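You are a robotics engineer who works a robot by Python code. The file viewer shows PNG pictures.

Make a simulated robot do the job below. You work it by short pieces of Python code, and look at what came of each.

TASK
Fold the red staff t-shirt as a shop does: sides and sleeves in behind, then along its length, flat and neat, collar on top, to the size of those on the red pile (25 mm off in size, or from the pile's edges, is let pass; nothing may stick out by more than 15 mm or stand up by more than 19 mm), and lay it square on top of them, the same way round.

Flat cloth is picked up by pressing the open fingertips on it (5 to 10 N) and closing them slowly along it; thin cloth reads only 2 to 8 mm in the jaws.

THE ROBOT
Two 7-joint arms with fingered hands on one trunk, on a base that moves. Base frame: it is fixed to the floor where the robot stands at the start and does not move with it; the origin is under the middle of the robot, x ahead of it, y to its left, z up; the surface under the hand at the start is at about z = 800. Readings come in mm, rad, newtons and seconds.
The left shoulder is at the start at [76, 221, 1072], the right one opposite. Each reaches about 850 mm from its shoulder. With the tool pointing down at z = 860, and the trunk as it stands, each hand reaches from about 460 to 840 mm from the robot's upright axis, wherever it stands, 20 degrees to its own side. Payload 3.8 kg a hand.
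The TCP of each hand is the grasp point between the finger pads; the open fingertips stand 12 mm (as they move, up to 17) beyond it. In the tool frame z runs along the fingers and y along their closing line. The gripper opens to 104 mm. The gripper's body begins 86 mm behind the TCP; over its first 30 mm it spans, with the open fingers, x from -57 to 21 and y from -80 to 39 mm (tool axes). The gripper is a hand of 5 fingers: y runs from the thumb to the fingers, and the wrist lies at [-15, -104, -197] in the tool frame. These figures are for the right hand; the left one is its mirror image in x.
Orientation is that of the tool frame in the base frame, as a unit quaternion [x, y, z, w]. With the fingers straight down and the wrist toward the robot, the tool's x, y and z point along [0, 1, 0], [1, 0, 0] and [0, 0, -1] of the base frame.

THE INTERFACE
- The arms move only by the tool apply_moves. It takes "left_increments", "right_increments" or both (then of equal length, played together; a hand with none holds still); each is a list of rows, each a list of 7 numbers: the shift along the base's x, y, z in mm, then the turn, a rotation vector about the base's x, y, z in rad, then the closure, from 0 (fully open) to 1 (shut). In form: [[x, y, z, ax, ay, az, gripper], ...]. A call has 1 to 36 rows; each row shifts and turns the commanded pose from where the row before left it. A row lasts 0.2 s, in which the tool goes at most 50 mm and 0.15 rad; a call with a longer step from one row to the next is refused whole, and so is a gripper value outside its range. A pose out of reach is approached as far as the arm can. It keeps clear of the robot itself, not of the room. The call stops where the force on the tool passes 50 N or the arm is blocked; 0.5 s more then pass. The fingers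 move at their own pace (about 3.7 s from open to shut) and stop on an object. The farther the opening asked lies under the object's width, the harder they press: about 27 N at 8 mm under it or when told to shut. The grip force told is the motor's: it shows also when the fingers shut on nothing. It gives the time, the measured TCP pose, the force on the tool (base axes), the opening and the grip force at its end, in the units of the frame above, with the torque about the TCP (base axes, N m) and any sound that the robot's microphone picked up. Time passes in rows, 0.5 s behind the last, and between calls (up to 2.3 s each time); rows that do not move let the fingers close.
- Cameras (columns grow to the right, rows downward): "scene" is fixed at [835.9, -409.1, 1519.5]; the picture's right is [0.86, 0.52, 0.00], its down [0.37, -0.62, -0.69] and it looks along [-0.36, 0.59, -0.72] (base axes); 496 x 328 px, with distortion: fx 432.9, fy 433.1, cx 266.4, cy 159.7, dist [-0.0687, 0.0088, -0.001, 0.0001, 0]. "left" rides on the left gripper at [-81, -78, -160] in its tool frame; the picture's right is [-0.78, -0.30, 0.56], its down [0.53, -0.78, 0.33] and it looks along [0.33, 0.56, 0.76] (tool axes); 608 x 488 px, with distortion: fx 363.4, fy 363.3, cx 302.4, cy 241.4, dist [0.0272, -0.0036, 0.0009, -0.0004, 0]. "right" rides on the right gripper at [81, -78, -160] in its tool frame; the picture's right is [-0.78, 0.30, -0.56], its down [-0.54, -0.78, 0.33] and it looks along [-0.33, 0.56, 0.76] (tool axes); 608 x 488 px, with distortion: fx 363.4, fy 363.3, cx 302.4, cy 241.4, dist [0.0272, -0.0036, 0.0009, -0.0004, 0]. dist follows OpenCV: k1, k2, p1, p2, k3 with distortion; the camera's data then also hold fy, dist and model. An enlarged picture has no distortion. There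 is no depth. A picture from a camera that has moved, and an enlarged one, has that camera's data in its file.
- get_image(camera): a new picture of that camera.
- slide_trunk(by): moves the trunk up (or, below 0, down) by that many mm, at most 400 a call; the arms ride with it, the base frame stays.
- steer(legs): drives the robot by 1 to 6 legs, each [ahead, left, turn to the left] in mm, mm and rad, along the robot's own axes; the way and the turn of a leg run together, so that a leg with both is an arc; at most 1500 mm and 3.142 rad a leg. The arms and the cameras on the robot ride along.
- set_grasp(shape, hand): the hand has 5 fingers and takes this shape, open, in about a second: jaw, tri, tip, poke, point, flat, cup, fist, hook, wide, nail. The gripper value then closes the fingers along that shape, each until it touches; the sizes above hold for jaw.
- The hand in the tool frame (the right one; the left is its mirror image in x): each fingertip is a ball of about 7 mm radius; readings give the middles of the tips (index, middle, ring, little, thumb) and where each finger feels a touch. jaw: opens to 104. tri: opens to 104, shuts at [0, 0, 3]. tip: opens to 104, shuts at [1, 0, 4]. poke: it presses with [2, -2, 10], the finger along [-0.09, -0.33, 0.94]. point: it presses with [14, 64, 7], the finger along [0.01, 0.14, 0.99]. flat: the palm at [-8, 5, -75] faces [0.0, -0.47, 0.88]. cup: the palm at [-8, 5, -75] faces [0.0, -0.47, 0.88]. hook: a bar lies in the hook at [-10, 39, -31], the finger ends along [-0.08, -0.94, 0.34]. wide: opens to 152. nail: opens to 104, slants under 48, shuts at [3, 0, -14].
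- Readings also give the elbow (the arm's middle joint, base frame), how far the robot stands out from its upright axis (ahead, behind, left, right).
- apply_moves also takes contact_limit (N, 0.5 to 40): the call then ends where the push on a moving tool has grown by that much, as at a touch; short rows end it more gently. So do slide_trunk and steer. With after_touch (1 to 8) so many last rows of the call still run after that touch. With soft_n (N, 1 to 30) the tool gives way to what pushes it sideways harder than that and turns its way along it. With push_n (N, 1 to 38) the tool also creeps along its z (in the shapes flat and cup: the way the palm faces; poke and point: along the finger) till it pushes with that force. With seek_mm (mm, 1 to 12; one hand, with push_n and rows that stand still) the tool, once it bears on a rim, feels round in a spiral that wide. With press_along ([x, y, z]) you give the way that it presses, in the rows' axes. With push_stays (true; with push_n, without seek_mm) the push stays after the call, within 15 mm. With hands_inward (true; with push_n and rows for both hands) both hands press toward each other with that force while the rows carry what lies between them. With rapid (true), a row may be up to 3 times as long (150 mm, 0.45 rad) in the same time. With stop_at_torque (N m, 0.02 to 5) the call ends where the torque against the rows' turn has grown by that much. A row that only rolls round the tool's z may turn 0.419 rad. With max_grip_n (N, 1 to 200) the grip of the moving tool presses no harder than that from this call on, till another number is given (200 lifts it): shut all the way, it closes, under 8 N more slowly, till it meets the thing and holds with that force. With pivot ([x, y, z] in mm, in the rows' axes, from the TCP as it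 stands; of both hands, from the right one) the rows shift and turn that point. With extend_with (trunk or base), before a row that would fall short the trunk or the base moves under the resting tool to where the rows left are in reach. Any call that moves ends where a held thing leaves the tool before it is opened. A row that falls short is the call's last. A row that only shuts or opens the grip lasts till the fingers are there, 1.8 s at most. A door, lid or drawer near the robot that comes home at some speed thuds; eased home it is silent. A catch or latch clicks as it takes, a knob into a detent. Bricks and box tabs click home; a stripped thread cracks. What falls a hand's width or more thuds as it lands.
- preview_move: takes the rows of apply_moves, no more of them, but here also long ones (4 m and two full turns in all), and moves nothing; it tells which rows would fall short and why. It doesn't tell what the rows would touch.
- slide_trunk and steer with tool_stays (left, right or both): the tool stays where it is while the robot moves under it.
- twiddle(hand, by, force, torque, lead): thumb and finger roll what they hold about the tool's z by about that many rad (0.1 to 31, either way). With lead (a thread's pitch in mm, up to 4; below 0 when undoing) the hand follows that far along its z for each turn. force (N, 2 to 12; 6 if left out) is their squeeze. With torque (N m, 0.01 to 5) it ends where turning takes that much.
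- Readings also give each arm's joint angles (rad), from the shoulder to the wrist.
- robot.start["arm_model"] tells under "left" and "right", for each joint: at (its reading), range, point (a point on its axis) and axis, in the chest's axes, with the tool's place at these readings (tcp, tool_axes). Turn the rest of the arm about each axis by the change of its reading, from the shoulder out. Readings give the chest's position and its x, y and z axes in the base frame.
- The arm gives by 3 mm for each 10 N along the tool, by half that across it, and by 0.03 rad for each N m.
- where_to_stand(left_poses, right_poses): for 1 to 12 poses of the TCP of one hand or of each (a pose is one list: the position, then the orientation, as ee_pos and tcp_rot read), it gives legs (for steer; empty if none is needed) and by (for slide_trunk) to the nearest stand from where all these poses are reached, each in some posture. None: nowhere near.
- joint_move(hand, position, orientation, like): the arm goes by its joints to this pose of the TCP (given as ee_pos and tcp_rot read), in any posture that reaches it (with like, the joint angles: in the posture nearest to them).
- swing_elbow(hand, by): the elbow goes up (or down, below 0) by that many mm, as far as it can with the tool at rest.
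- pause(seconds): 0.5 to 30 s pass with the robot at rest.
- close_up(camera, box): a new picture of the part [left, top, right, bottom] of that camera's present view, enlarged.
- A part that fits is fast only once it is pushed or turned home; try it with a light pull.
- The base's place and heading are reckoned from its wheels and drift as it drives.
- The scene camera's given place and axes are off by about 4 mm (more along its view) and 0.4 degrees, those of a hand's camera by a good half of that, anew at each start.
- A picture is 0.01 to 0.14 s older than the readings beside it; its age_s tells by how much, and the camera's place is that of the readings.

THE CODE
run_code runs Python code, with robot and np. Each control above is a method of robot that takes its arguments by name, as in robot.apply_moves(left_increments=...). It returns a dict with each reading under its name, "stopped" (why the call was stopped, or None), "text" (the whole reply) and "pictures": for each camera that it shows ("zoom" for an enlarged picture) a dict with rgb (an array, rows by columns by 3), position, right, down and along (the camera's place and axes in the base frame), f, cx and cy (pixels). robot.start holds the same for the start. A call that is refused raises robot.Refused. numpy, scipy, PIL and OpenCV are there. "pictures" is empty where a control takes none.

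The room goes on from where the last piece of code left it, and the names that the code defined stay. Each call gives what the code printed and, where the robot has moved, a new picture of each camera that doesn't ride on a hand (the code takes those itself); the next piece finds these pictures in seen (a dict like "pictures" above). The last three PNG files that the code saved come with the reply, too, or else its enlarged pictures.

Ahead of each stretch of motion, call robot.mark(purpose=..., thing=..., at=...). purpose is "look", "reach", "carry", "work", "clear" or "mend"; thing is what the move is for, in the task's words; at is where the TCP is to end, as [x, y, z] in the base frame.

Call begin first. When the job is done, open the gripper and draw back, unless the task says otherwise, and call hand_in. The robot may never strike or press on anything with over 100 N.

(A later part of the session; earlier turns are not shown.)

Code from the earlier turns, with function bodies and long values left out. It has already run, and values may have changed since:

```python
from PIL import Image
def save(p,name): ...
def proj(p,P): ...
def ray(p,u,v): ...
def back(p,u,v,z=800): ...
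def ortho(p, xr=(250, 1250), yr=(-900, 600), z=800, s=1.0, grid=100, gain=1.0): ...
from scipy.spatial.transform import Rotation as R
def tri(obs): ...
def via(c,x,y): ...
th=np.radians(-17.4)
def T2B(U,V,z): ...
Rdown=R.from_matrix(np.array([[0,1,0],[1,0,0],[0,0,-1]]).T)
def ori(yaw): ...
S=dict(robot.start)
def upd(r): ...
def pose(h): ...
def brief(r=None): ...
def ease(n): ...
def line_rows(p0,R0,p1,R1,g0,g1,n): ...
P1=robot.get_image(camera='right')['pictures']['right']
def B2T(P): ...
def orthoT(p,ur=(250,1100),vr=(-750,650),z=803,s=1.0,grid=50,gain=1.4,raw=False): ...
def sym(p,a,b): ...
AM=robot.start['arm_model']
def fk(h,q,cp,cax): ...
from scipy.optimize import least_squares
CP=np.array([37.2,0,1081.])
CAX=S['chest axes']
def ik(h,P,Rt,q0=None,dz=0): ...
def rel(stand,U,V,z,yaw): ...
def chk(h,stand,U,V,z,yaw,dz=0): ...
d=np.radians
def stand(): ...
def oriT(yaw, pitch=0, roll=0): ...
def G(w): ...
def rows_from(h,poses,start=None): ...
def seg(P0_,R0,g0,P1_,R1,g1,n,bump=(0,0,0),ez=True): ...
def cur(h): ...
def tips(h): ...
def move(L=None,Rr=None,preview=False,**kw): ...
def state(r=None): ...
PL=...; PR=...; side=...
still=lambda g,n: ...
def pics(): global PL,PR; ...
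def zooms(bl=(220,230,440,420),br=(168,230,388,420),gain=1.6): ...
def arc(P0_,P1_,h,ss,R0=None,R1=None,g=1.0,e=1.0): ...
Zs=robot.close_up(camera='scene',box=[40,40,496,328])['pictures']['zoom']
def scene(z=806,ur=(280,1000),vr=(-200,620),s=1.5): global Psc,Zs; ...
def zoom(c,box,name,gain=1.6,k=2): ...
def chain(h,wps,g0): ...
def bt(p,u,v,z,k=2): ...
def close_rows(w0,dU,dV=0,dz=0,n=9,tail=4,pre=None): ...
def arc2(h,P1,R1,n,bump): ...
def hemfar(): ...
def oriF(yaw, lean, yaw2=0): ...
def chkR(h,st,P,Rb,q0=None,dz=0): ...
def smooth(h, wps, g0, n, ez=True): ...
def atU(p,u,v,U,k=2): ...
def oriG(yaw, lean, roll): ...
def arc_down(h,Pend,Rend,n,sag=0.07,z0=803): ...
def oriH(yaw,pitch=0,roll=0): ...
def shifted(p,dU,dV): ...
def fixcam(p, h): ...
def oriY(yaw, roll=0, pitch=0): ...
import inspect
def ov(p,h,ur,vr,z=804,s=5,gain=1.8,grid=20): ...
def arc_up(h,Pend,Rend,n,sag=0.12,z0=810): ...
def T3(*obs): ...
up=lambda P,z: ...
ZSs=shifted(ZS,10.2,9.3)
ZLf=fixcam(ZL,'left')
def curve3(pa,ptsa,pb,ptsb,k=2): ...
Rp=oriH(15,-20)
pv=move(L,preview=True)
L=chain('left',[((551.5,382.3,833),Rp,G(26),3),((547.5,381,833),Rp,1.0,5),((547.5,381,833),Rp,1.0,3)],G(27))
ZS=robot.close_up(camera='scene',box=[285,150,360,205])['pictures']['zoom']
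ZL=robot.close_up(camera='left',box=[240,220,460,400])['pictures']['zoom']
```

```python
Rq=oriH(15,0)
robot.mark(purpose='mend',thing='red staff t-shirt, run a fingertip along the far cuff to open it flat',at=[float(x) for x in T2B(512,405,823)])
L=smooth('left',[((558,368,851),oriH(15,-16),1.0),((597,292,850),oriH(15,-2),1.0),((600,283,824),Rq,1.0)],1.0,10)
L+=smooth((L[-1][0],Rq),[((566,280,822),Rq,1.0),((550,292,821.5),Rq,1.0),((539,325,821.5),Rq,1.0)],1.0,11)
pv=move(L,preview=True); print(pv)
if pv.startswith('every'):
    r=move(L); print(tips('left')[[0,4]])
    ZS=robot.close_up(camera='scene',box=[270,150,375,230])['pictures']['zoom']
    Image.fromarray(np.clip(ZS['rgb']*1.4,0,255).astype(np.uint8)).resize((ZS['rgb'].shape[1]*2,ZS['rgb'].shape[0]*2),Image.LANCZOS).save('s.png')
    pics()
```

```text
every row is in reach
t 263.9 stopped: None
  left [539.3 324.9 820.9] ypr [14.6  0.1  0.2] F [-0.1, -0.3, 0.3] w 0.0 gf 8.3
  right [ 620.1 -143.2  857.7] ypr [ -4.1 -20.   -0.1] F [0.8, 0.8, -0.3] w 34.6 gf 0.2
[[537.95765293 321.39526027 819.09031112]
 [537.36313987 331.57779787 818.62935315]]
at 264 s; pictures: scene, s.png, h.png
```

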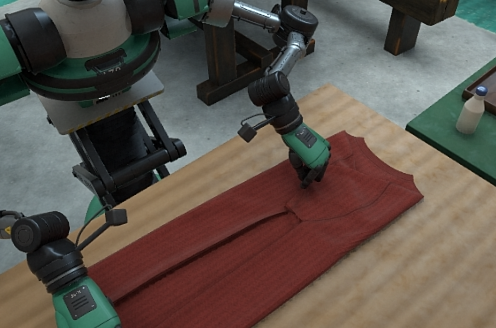

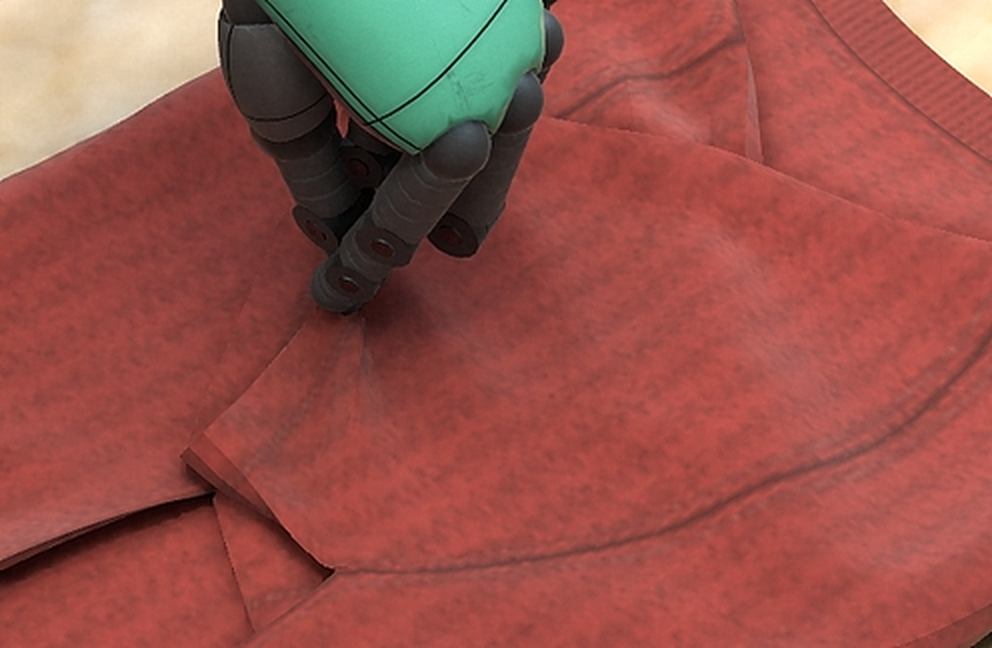

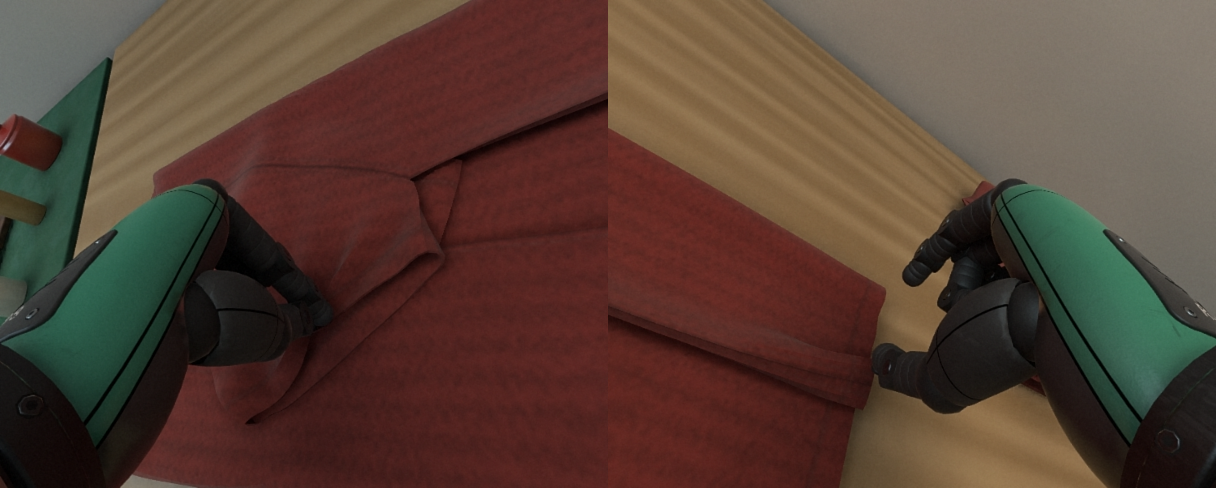

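```python
sp=robot.start['pictures']
print(sp.keys())
side(*[np.clip(sp[k]['rgb']*1.5,0,255).astype(np.uint8) for k in('left','right')]).save('z.png')
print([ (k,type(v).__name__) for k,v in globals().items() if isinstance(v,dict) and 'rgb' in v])
for k in('left','right'): print(k,np.round(B2T(sp[k]['position'])))
print(robot.start['text'][:3000])
```

```text
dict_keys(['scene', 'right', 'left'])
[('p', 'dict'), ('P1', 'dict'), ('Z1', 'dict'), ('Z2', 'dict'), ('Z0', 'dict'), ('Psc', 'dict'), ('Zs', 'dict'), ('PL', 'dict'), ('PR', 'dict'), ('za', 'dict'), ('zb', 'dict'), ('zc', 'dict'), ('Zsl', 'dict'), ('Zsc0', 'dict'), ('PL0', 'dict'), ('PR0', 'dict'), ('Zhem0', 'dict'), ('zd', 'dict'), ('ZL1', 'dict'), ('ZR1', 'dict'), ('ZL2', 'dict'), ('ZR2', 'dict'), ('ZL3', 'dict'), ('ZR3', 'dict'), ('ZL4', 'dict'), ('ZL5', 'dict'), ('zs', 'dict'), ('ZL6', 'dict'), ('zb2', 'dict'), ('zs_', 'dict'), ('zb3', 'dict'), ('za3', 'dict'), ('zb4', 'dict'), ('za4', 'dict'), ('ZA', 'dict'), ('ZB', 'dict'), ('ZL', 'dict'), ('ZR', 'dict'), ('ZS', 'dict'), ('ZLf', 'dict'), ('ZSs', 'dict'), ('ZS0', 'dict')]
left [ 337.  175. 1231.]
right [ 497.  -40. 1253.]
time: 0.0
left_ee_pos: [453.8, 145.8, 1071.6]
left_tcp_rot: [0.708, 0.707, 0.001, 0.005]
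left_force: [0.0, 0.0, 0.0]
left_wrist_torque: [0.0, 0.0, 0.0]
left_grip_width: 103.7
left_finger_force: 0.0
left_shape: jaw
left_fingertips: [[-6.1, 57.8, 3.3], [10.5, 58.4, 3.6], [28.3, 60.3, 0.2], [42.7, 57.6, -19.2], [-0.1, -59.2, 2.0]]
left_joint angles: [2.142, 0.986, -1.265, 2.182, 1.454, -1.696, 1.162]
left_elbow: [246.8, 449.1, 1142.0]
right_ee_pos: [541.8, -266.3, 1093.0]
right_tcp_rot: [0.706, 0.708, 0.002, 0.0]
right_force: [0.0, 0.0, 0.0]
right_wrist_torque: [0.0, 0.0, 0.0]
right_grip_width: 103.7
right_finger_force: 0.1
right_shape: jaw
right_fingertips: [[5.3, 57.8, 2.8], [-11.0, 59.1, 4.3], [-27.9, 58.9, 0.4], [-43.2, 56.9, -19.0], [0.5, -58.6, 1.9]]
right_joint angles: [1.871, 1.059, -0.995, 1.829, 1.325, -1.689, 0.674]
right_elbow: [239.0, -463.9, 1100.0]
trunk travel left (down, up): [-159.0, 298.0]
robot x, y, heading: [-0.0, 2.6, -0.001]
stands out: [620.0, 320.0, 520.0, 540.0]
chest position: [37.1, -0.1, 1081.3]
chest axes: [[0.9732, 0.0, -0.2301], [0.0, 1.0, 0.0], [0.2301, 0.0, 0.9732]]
at 264 s; pictures: z.png
```

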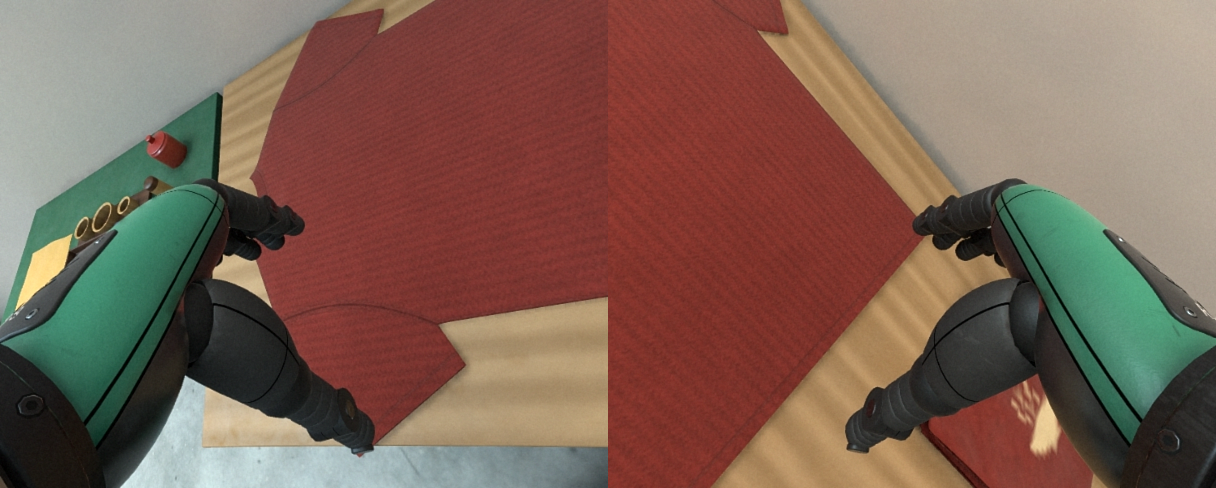

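```python
for k in ['p','P1','Z1','Z2','Z0']:
    q=globals()[k]; print(k,np.round(B2T(q['position'])),np.round(B2T(q['along']),2),q['rgb'].shape,round(q['f']))
Image.fromarray(np.clip(P1['rgb']*1.5,0,255).astype(np.uint8)).resize((1216,976),Image.LANCZOS).save('z.png')
orthoT(P1,ur=(100,1100),vr=(-1000,0),z=800,s=1).save('o.png')
```

```text
p [ 698.  -68. 1007.] [ 0.53 -0.38 -0.76] (486, 608, 3) 1046
P1 [ 642. -240. 1260.] [ 0.23 -0.6  -0.76] (488, 608, 3) 363
Z1 [ 642. -240. 1260.] [ 0.23 -0.6  -0.76] (486, 608, 3) 657
Z2 [ 642. -240. 1260.] [ 0.23 -0.6  -0.76] (486, 608, 3) 1971
Z0 [ 497.  -40. 1253.] [ 0.63 -0.15 -0.76] (486, 608, 3) 1115
at 264 s; pictures: z.png, o.png
```

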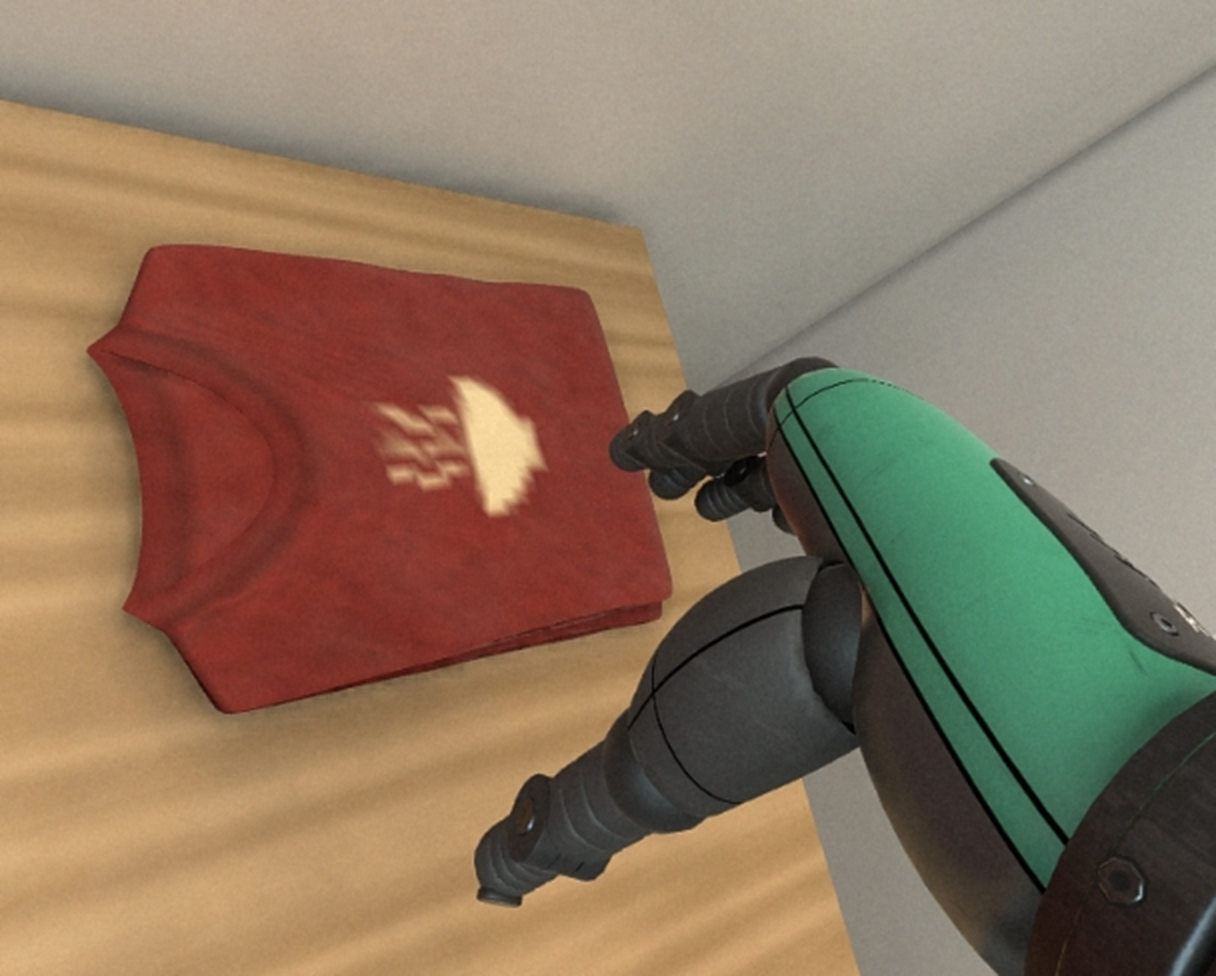

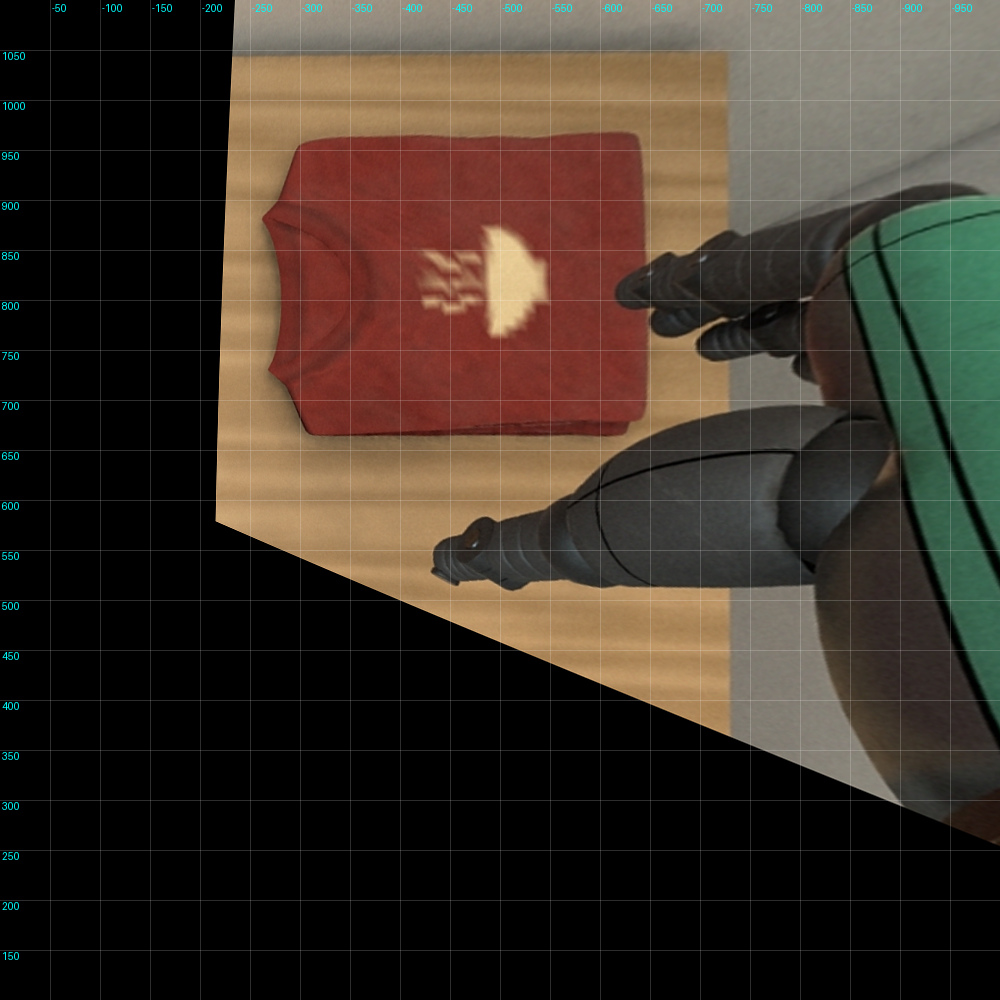

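```python
for h in('left','right'): print(h,np.round(AM[h]['range'],2).tolist())
o,d1=ray(P1,700/2,390/2); o,d2=ray(P1,1210/2,68/2)
for dd in(d1,d2):
    a=B2T(dd); c=B2T(o); print('corner V',c[1]+(1052-c[0])/a[0]*a[1])
print(S['chest position'],S['chest axes'],CP,CAX)
```

```text
left [[-1.15, 2.97], [-0.4, 2.57], [-2.57, 2.57], [0.03, 2.51], [-2.86, 2.86], [-2.01, 2.01], [-3.0, 3.0]]
right [[-1.15, 2.97], [-0.4, 2.57], [-2.57, 2.57], [0.03, 2.51], [-2.86, 2.86], [-2.01, 2.01], [-3.0, 3.0]]
corner V -1150.6268485843034
corner V -1168.5487741809106
[61.0, 126.2, 1082.4] [[0.9061, -0.3562, -0.2283], [0.3658, 0.9307, 0.0], [0.2125, -0.0836, 0.9736]] [  37.2    0.  1081. ] [[0.973, 0.0, -0.2309], [0.0, 1.0, 0.0], [0.2309, 0.0, 0.973]]
at 264 s; pictures: none, as the robot has not moved
```

```python
QN=np.array([1.2,0.9,-0.9,1.6,0.9,-1.1,0.5])
def relpose(st,P,Rb):
    u0,v0,hd=st; c,s=np.cos(hd),np.sin(hd)
    return np.array([c*(P[0]-u0)+s*(P[1]-v0),-s*(P[0]-u0)+c*(P[1]-v0),P[2]]),(R.from_euler('z',-th-hd)*Rb).as_matrix()
def ik2(h,st,P,Rb,q0=None,dz=0):
    Pr,Rt=relpose(st,P,Rb); rg=np.array(AM[h]['range']); mid=rg.mean(1); hw=(rg[:,1]-rg[:,0])/2
    cp=CP+np.array([0,0,dz]); best=None
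    seeds=[q0] if q0 is not None else [np.r_[QN[:6],x] for x in(-1.5,0.5,2.2)]
    for s0 in seeds:
        def f(q):
            p,r,pts,_=fk(h,q,cp,CAX)
            return np.r_[p-Pr,200*R.from_matrix(r@Rt.T).as_rotvec(),1.5*((q-mid)/hw)**4,0.6*(q[:3]-QN[:3])]
        s=least_squares(f,np.clip(s0,rg[:,0]+.04,rg[:,1]-.04),bounds=(rg[:,0]+.03,rg[:,1]-.03),max_nfev=50)
        if best is None or s.cost<best.cost: best=s
    q=best.x; p,r,pts,_=fk(h,q,cp,CAX); m=np.minimum(q-rg[:,0],rg[:,1]-q)
    cam=p+r@np.array([-81 if h=='left' else 81,-78,-160]); body=p+r@np.array([15 if h=='left' else -15,-10,-100])
    t=np.linspace(0,1,6)[:,None]
    cloud=np.vstack([pts[1]+(pts[3]-pts[1])*t[3:],pts[3]+(pts[5]-pts[3])*t,pts[5]+(body-pts[5])*t,body+(p-body)*t,[cam]])
    return dict(q=q,e=float(np.linalg.norm(best.fun[:6])),m=m.min(),j=m.argmin()+1,cloud=cloud,elbow=pts[3],wrist=pts[5],chest=np.min(np.linalg.norm(cloud[3:,:2]-[40,0],axis=1)))
def both(st,PLp,RL,PRp,RR,ql=None,qr=None,dz=0,pr=True):
    a=ik2('left',st,PLp,RL,ql,dz); b=ik2('right',st,PRp,RR,qr,dz)
    dd=np.min(np.linalg.norm(a['cloud'][:,None]-b['cloud'][None],axis=2))
    if pr: print(f"  L e{a['e']:.0f} m{a['m']:.2f}j{a['j']} ch{a['chest']:.0f} el{np.round(a['elbow'])} q{np.round(a['q'],1)} | R e{b['e']:.0f} m{b['m']:.2f}j{b['j']} ch{b['chest']:.0f} el{np.round(b['elbow'])} q{np.round(b['q'],1)} | gap {dd:.0f}")
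    return a,b,dd
import time; t0=time.time()
for name,yl in(('M',-94),('P',86)):
    for st in([(50,0,d(-4)),(50,100,d(-4))] if name=='M' else [(60,-250,d(25)),(80,-300,d(40)),(40,-150,d(20))]):
        print(name,st)
        both(st,(418,-115,812),oriH(yl),(672,-135,812),oriH(86))
        both(st,(441,195,1075),oriH(yl),(695,175,1075),oriH(86))
    for st in([(50,300,d(-4)),(50,400,d(-4))] if name=='M' else [(100,200,d(25)),(120,100,d(40)),(100,250,d(20))]):
        print(name,st)
        both(st,(441,195,1075),oriH(yl),(695,175,1075),oriH(86))
        both(st,(464,495,835),oriH(yl,30 if yl<0 else -25),(718,475,835),oriH(86,-25))
print(time.time()-t0)
```

```text
M (50, 0, np.float64(-0.06981317007977318))
  L e0 m0.49j4 ch254 el[313. 327. 935.] q[ 1.2  0.5 -1.2  2.   1.2 -1.2 -0.2] | R e0 m0.63j6 ch438 el[ 340. -319.  990.] q[ 1.5  0.4 -1.1  1.   1.7 -1.4 -1.1] | gap 192
  L e0 m0.34j6 ch394 el[ 183.  494. 1080.] q[ 1.7  1.3 -0.8  2.   2.3 -1.7 -0.6] | R e46 m0.03j2 ch296 el[ 322.  -87. 1158.] q[ 2.1 -0.4 -1.6  0.3  2.3 -1.3 -0.9] | gap 162
M (50, 100, np.float64(-0.06981317007977318))
  L e0 m0.54j2 ch284 el[340. 234. 945.] q[ 1.3  0.1 -1.3  1.7  1.2 -1.2 -0.1] | R e0 m0.54j6 ch456 el[ 328. -353. 1000.] q[ 1.5  0.6 -1.1  0.9  1.8 -1.5 -1.3] | gap 186
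  L e0 m0.44j6 ch330 el[ 254.  454. 1083.] q[ 1.8  1.  -0.9  2.   2.1 -1.6 -0.4] | R e22 m0.13j2 ch316 el[ 334. -116. 1163.] q[ 2.1 -0.3 -1.3  0.2  2.  -1.5 -1. ] | gap 172
M (50, 300, np.float64(-0.06981317007977318))
  L e0 m0.58j6 ch276 el[ 354.  308. 1110.] q[ 1.9  0.4 -1.1  1.8  1.8 -1.4 -0.1] | R e2 m0.17j4 ch375 el[ 354. -206. 1165.] q[ 2.1  0.  -1.1  0.2  1.8 -1.8 -1.2] | gap 135
  L e0 m0.60j6 ch423 el[ 92. 469. 915.] q[ 0.1  1.   0.1  1.9  2.2 -1.4 -1.3] | R e78 m0.03j2 ch310 el[ 337.  -87. 1061.] q[ 1.8 -0.4 -1.6  0.4  1.7 -1.1 -0.8] | gap 170
M (50, 400, np.float64(-0.06981317007977318))
  L e0 m0.49j2 ch300 el[ 363.  219. 1131.] q[ 2.   0.1 -1.2  1.5  1.8 -1.4 -0.1] | R e8 m0.16j4 ch401 el[ 352. -251. 1165.] q[ 2.1  0.2 -1.2  0.2  1.9 -1.8 -1.4] | gap 91
  L e0 m0.48j4 ch387 el[ 155.  497. 1011.] q[ 1.   1.3 -1.1  2.  -0.7  0.9  1.7] | R e42 m0.03j2 ch310 el[ 337.  -87. 1065.] q[ 1.8 -0.4 -1.6  0.2  1.7 -1.3 -1. ] | gap 166
P (60, -250, np.float64(0.4363323129985824))
  L e0 m0.11j7 ch290 el[ 355.  181. 1153.] q[ 2.1 -0.  -2.   1.9  1.6 -1.7  2.9] | R e0 m0.85j6 ch472 el[ 278. -408.  969.] q[ 1.3  0.8 -1.   1.5  1.5 -1.2 -0.5] | gap 93
  L e0 m0.09j6 ch428 el[ 256.  402. 1217.] q[ 2.5  0.8 -1.9  1.7  1.5 -1.9  1.8] | R e61 m0.15j2 ch324 el[ 340. -121. 1151.] q[ 2.1 -0.2 -1.4  0.2  1.9 -1.1 -0.6] | gap 77
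P (80, -300, np.float64(0.6981317007977318))
  L e0 m0.26j6 ch279 el[ 356.  158. 1134.] q[ 2.1 -0.1 -1.9  1.8  1.5 -1.8  2.7] | R e0 m0.76j4 ch480 el[ 199. -476.  994.] q[ 1.1  1.1 -0.9  1.8  1.5 -1.  -0.3] | gap 93
  L e0 m0.21j6 ch418 el[ 307.  334. 1214.] q[ 2.4  0.5 -1.8  1.5  1.4 -1.8  1.6] | R e37 m0.16j4 ch359 el[ 353. -175. 1157.] q[ 2.1 -0.1 -1.1  0.2  1.5 -1.2 -0.5] | gap 77
P (40, -150, np.float64(0.3490658503988659))
  L e0 m0.06j7 ch291 el[ 344.  118. 1132.] q[ 2.1 -0.3 -1.9  1.6  1.7 -1.8  2.9] | R e0 m0.80j6 ch480 el[ 265. -424.  976.] q[ 1.3  0.8 -0.9  1.4  1.6 -1.2 -0.7] | gap 93
  L e0 m0.06j6 ch386 el[ 256.  371. 1249.] q[ 2.6  0.6 -1.9  1.8  1.7 -1.9  2.1] | R e41 m0.16j4 ch332 el[ 343. -134. 1157.] q[ 2.1 -0.2 -1.4  0.2  1.9 -1.2 -0.7] | gap 68
P (100, 200, np.float64(0.4363323129985824))
  L e0 m0.03j6 ch186 el[ 219.   95. 1295.] q[ 2.8 -0.3 -1.7  1.3  2.3 -2.   2.6] | R e0 m0.41j6 ch486 el[ 233. -468. 1091.] q[ 1.8  1.1 -1.   1.5  1.9 -1.6 -0.5] | gap 93
  L e0 m0.35j6 ch406 el[ 300.  411. 1074.] q[ 1.8  0.8 -1.6  2.   1.4 -1.7  2.3] | R e10 m0.16j4 ch343 el[ 356. -133. 1065.] q[ 1.8 -0.2 -1.3  0.2  1.4 -1.4 -0.7] | gap 84
P (120, 100, np.float64(0.6981317007977318))
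  L e0 m0.07j6 ch195 el[ 242.  130. 1296.] q[ 2.7 -0.2 -1.6  1.5  2.1 -1.9  2.4] | R e0 m0.44j6 ch459 el[ 178. -496. 1081.] q[ 1.7  1.3 -0.8  1.8  1.9 -1.6 -0.3] | gap 93
  L e0 m0.39j6 ch438 el[ 331.  367. 1068.] q[ 1.8  0.6 -1.6  1.7  1.4 -1.6  1.9] | R e8 m0.16j4 ch368 el[ 365. -173. 1065.] q[ 1.7 -0.1 -1.2  0.2  1.3 -1.4 -0.6] | gap 87
P (100, 250, np.float64(0.3490658503988659))
  L e12 m0.03j2 ch185 el[ 218.   88. 1291.] q[ 2.8 -0.4 -1.7  1.3  2.3 -2.   2.6] | R e0 m0.38j6 ch498 el[ 241. -463. 1095.] q[ 1.9  1.1 -1.   1.5  2.  -1.6 -0.6] | gap 102
  L e0 m0.33j6 ch381 el[ 299.  412. 1079.] q[ 1.8  0.8 -1.7  2.1  1.4 -1.7  2.5] | R e2 m0.17j2 ch339 el[ 354. -128. 1064.] q[ 1.7 -0.2 -1.2  0.2  1.3 -1.4 -0.7] | gap 91
7.293845891952515
at 264 s; pictures: none, as the robot has not moved
```

```python
Zs_=robot.close_up(camera='scene',box=[40,60,496,328])['pictures']['zoom']; k=1240/Zs_['rgb'].shape[1]
dU,dV=144.08+16.86,130.14-139.75
for a,b in(((83,265),(143,370)),((345,150),(428,232))):
    X,e_=tri([(shifted(Zs_,10,9),a[0]/k,a[1]/k),(shifted(Zs_,10-dU,9-dV),b[0]/k,b[1]/k)]); X=B2T(X)
    print(np.round(relpose(stand(),X,Rdown)[0]),np.round(e_,1))
def score(st,poses,pr=False,dz=0):
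    ql=qr=None; worst=9; out=[]
    for (a,ra,b,rb) in poses:
        A,B,dd=both(st,a,ra,b,rb,ql,qr,dz=dz,pr=pr); ql,qr=A['q'],B['q']
        s=min(A['m'],B['m'],(A['chest']-200)/150,(B['chest']-200)/150,(dd-60)/100)-(A['e']+B['e'])/20
        worst=min(worst,s)
    return worst
H1=[((418,-115,812),oriH(66),(672,-135,812),oriH(92)),((441,195,1065),oriH(66,22),(695,175,1065),oriH(92,22))]
res=[]
for hd in(20,35,45):
    for U0 in(40,80,110):
        for V0 in(-350,-280,-210,-140):
            res.append((round(score((U0,V0,d(hd)),H1),2),hd,U0,V0))
print(sorted(res)[::-1][:10])
b=sorted(res)[-1]; score((b[2],b[3],d(b[1])),H1,pr=True)
```

```text
[  40. -124.  795.] [3.8 3.8]
[ 46. 152. 806.] [0.1 0.1]
[(np.float64(0.31), 45, 110, -350), (np.float64(0.25), 45, 80, -280), (np.float64(0.21), 45, 40, -280), (np.float64(0.18), 45, 110, -280), (np.float64(0.18), 35, 80, -210), (np.float64(0.17), 35, 110, -280), (np.float64(0.16), 35, 40, -210), (np.float64(0.1), 35, 110, -210), (np.float64(0.06), 45, 110, -210), (np.float64(0.05), 45, 80, -210)]
  L e0 m0.31j6 ch252 el[ 366.  225. 1114.] q[ 2.   0.1 -1.9  2.1  1.1 -1.7  2.4] | R e0 m0.71j4 ch468 el[ 195. -478.  996.] q[ 1.1  1.2 -0.9  1.8  1.5 -1.  -0.3] | gap 134
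  L e0 m0.33j6 ch418 el[ 311.  389. 1127.] q[ 2.   0.7 -1.4  1.9  0.8 -1.7  1.4] | R e0 m0.33j4 ch394 el[ 365. -222. 1120.] q[ 1.9  0.1 -0.9  0.4  1.6 -1.  -0.7] | gap 157
at 264 s; pictures: 452_zoom.png
```

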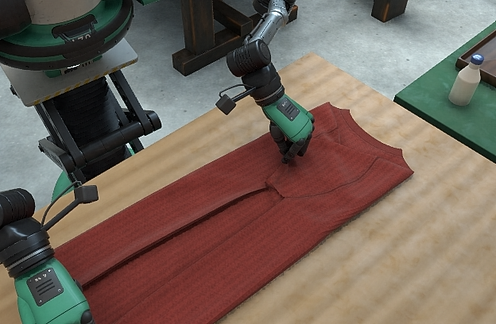

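```python
import types
fn=[k for k,v in globals().items() if isinstance(v,types.FunctionType)]
print(fn)
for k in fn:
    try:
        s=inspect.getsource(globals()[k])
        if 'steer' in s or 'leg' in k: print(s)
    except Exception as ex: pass
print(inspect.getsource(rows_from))
def pz(P,Rb): return [float(x) for x in T2B(*P)]+[float(x) for x in Rb.as_quat()]
w=robot.where_to_stand(left_poses=[pz(H1[0][0],H1[0][1]),pz(H1[1][0],H1[1][1])],right_poses=[pz(H1[0][2],H1[0][3]),pz(H1[1][2],H1[1][3])])
print(w['text'])
```

```text
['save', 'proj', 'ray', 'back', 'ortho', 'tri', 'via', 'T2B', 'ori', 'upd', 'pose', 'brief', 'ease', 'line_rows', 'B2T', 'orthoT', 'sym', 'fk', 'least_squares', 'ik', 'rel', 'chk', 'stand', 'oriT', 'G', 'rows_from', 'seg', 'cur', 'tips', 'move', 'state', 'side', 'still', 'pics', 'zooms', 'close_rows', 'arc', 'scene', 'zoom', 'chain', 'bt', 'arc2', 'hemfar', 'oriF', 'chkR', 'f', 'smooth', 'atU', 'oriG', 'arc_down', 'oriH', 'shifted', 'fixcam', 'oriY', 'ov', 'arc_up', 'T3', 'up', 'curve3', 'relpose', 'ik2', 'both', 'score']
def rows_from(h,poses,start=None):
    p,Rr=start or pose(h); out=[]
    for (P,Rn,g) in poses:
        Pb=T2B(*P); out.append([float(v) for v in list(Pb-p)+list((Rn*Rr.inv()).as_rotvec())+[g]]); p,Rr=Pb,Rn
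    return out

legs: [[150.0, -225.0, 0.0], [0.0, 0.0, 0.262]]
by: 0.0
at 264 s; pictures: scene
```

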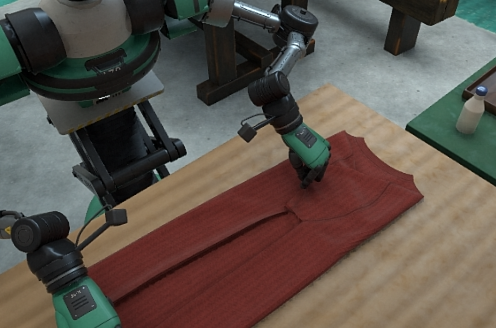

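```python
def carry_pose(st_to,P,Rb,st_from=None):
    # the pose that, held from the present stand, becomes (P,Rb) once the base is at st_to
    s0=st_from or stand(); Pr,_=relpose(st_to,P,Rb); c,s=np.cos(s0[2]),np.sin(s0[2])
    return np.array([s0[0]+c*Pr[0]-s*Pr[1],s0[1]+s*Pr[0]+c*Pr[1],P[2]]),R.from_euler('z',s0[2]-st_to[2])*Rb
def leg_to(st_to):
    s0=stand(); t=st_to[2]-s0[2]; D=np.array(st_to[:2])-np.array(s0[:2]); a=-(s0[2]+t/2)
    v=np.array([np.cos(a)*D[0]-np.sin(a)*D[1],np.sin(a)*D[0]+np.cos(a)*D[1]])/(np.sinc(t/2/np.pi))
    return [float(v[0]),float(v[1]),float(t)]
st1=(95,-310,d(40))
PLh,RLh=carry_pose(st1,(420,-130,885),oriH(66)); PRh,RRh=carry_pose(st1,(668,-150,885),oriH(92))
print(np.round(PLh),np.round(PRh),leg_to(st1))
robot.mark(purpose='reach',thing='red staff t-shirt, both hem corners',at=[float(x) for x in T2B(668,-150,885)])
L=smooth('left',[((526,320,826),Rq,1.0),((510,305,862),oriH(15),G(8)),(PLh,RLh,G(36))],1.0,16)
Rr_=chain('right',[(PRh,RRh,G(36),16,dict(ez=True,bump=(0,0,8)))],G(36))
pv=move(L,Rr_,preview=True); print(pv)
if pv.startswith('every'):
    r=move(L,Rr_); print(S['left_joint angles'],S['right_joint angles'],S['stands out'])
    pics(); scene()
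```

```text
[342.  42. 885.] [ 506. -145.  885.] [-32.584948952567125, -473.9286098836742, 0.7714444109507185]
every row is in reach
t 267.6 stopped: None
  left [341.1  41.7 885.3] ypr [22.2 -0.4  0.1] F [-0.1, 0.2, 0.2] w 34.9 gf 0.1
  right [ 505.2 -145.6  885.5] ypr [47.9 -0.   0.2] F [0.8, -0.1, -0.3] w 34.6 gf 0.0
[1.995, 0.038, -1.651, 2.035, 1.281, -1.915, 2.391] [1.335, 1.206, -0.991, 1.815, 1.679, -1.14, -0.386] [600.0, 380.0, 340.0, 560.0]
at 268 s; pictures: scene, h.png, s.png, o.png
```

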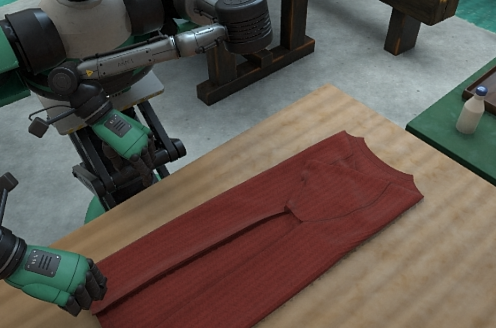

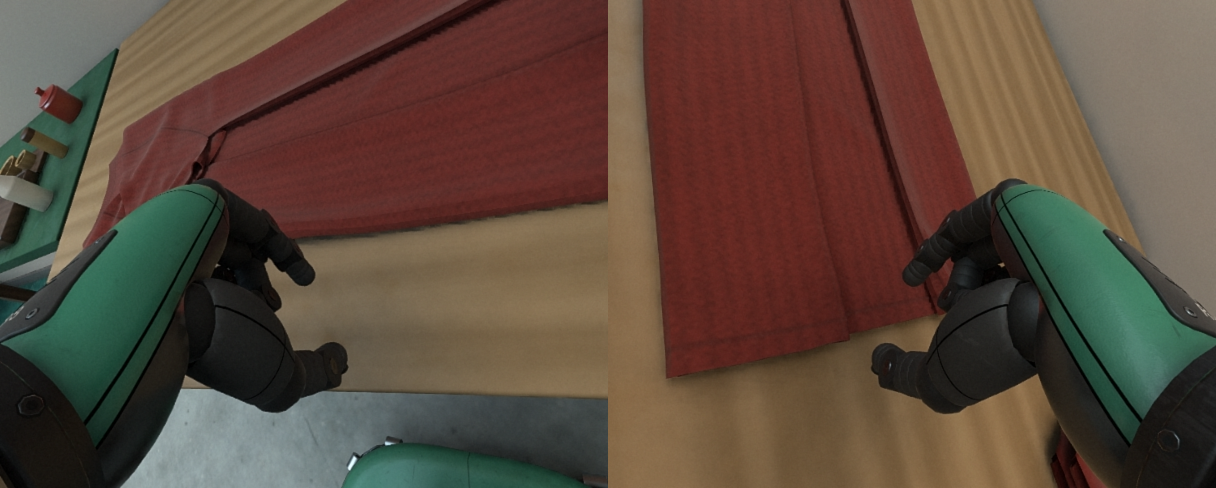

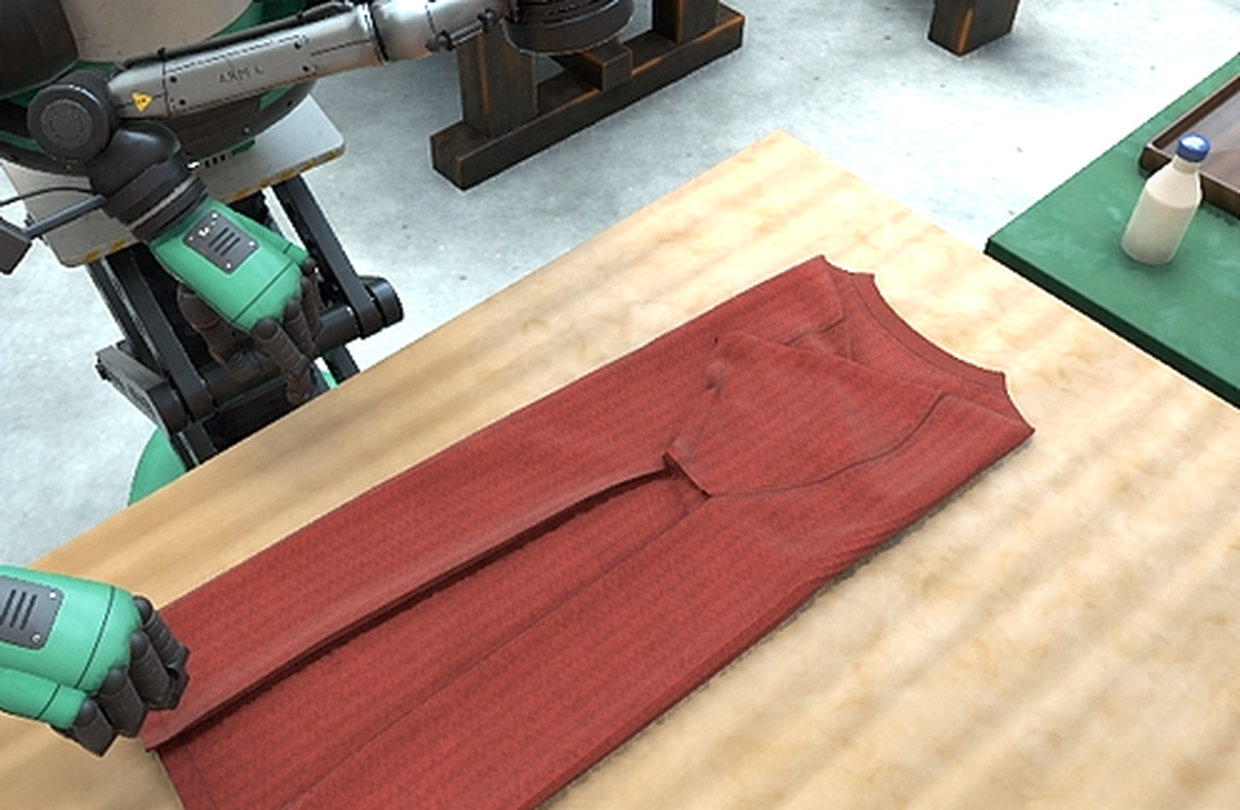

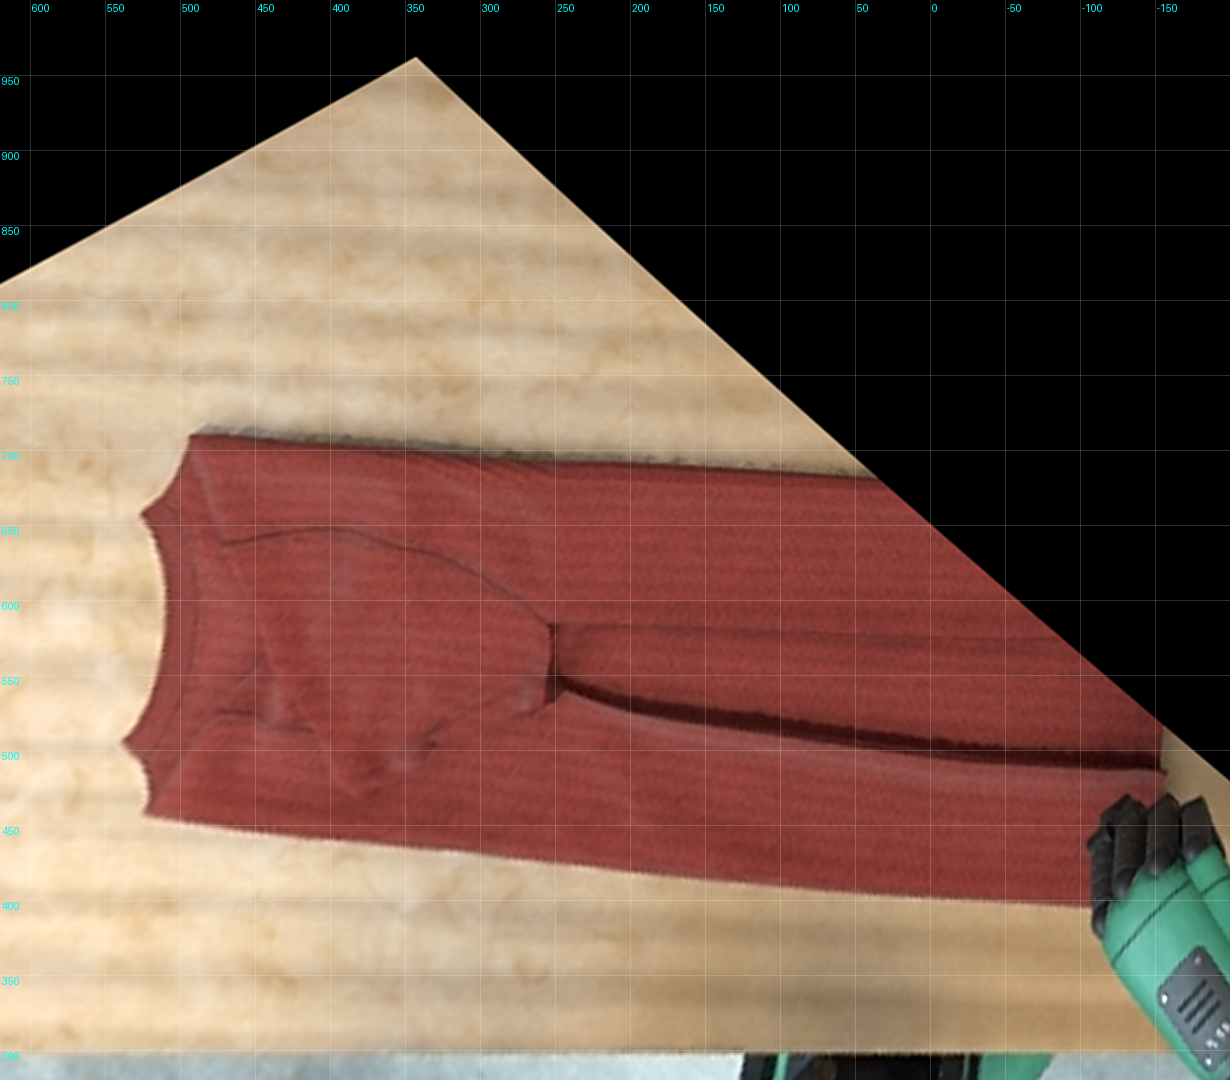

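```python
r=upd(robot.steer(legs=[leg_to(st1)])); state(r); print(stand(),np.degrees(stand()[2]))
pics(); scene()
```

```text
t 271.2 stopped: None
  left [ 421.2 -136.5  885.4] ypr [65.1 -0.3 -0. ] F [-0.1, -0.3, 0.1] w 34.9 gf 0.1
  right [ 669.2 -161.9  884.9] ypr [90.8  0.   0.1] F [0.6, 0.5, -0.4] w 34.6 gf 0.0
(np.float64(92.74062029872206), np.float64(-305.967755403422), np.float64(0.6836872898470133)) 39.17239621497128
at 271 s; pictures: scene, h.png, s.png, o.png
```

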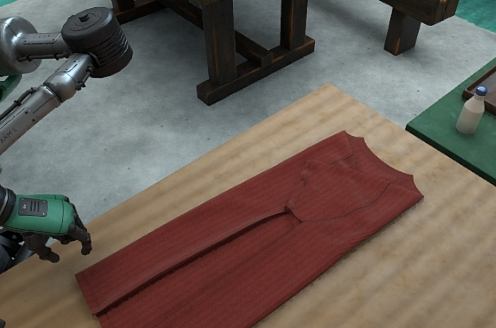

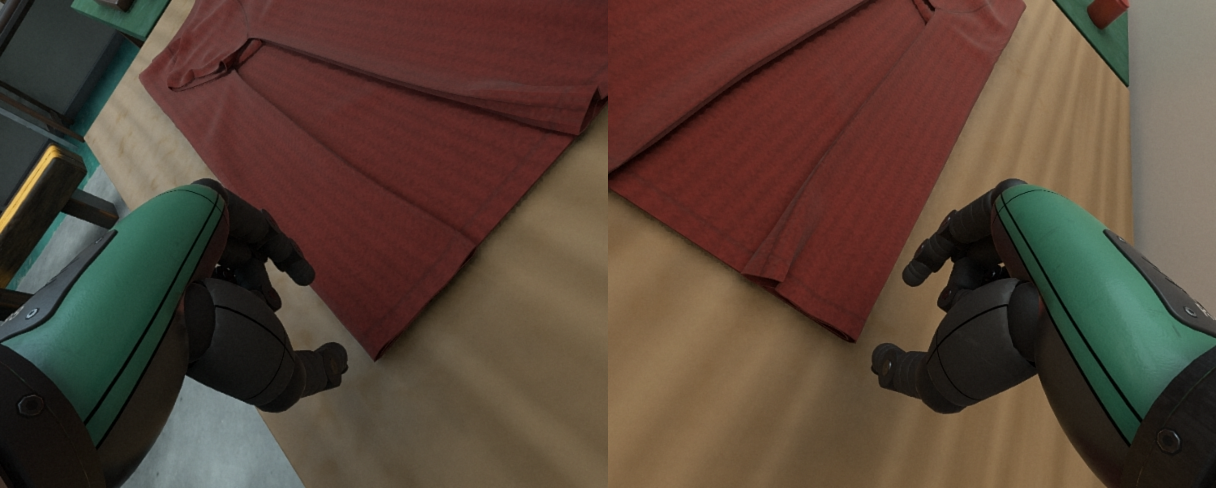

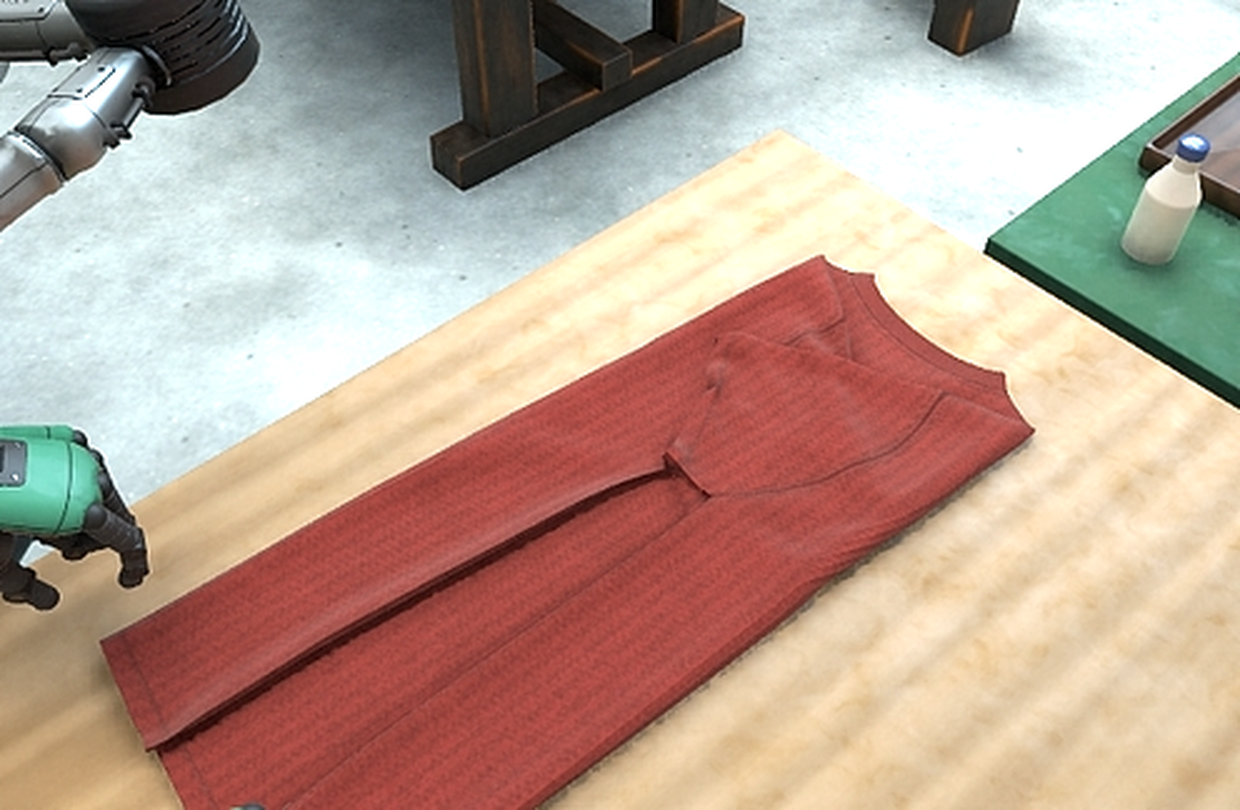

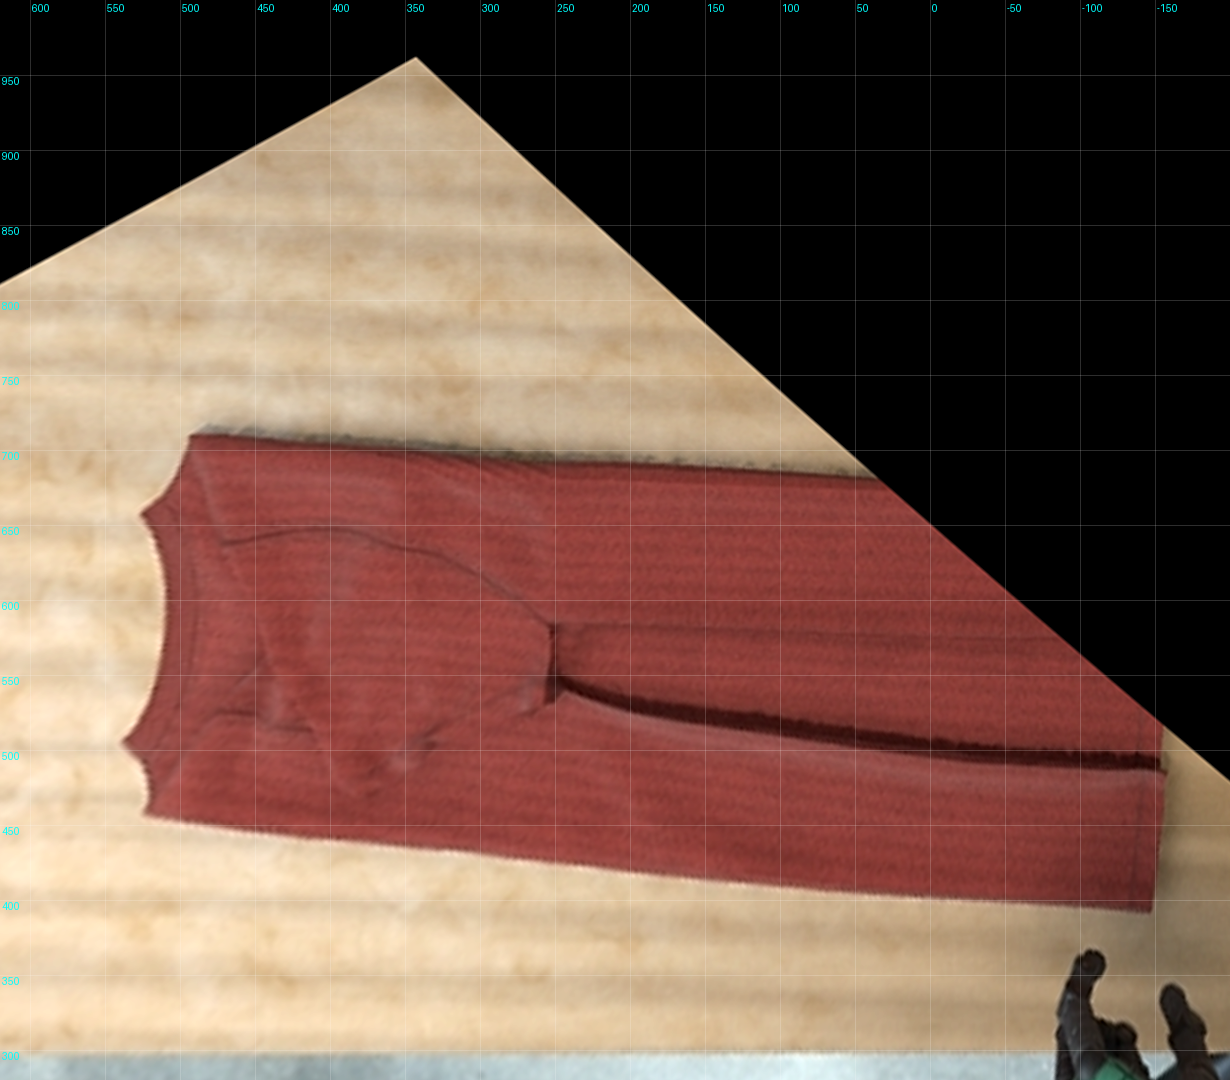

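```python
ZL=robot.close_up(camera='left',box=[330,200,530,380])['pictures']['zoom']; ZR=robot.close_up(camera='right',box=[100,210,300,380])['pictures']['zoom']
side(*[np.clip(x['rgb']*1.6,0,255).astype(np.uint8) for x in(ZL,ZR)]).save('z.png')
a=ov(PL,'left',(370,720),(-200,-40),z=804,s=3); b=ov(PR,'right',(370,720),(-200,-40),z=804,s=3)
side(np.array(a),np.array(b)).save('o.png')
PLf,PRf=fixcam(PL,'left'),fixcam(PR,'right')
print('far flap corner',T3((PLf,578,134),(PRf,745-608,273)))
print('body hem at far flap',T3((PLf,574,138),(PRf,748-608,276)))
tl=tips('left'); k=1240/Zs['rgb'].shape[1]
print(tl[[0,4]],bt(Zs,133,573,tl[0][2],k),bt(Zs,45,597,tl[4][2],k))
```

```text
far flap corner (array([ 593.2, -160.5,  810.5]), array([1.4, 1.4]))
body hem at far flap (array([ 595.9, -157. ,  800. ]), array([0.9, 0.9]))
[[ 431.45589907 -113.67489883  881.21117579]
 [ 410.56266377 -160.09832604  882.18489281]] [ 415.9 -109.1  881.2] [ 396.3 -158.6  882.2]
at 271 s; pictures: z.png, o.png
```

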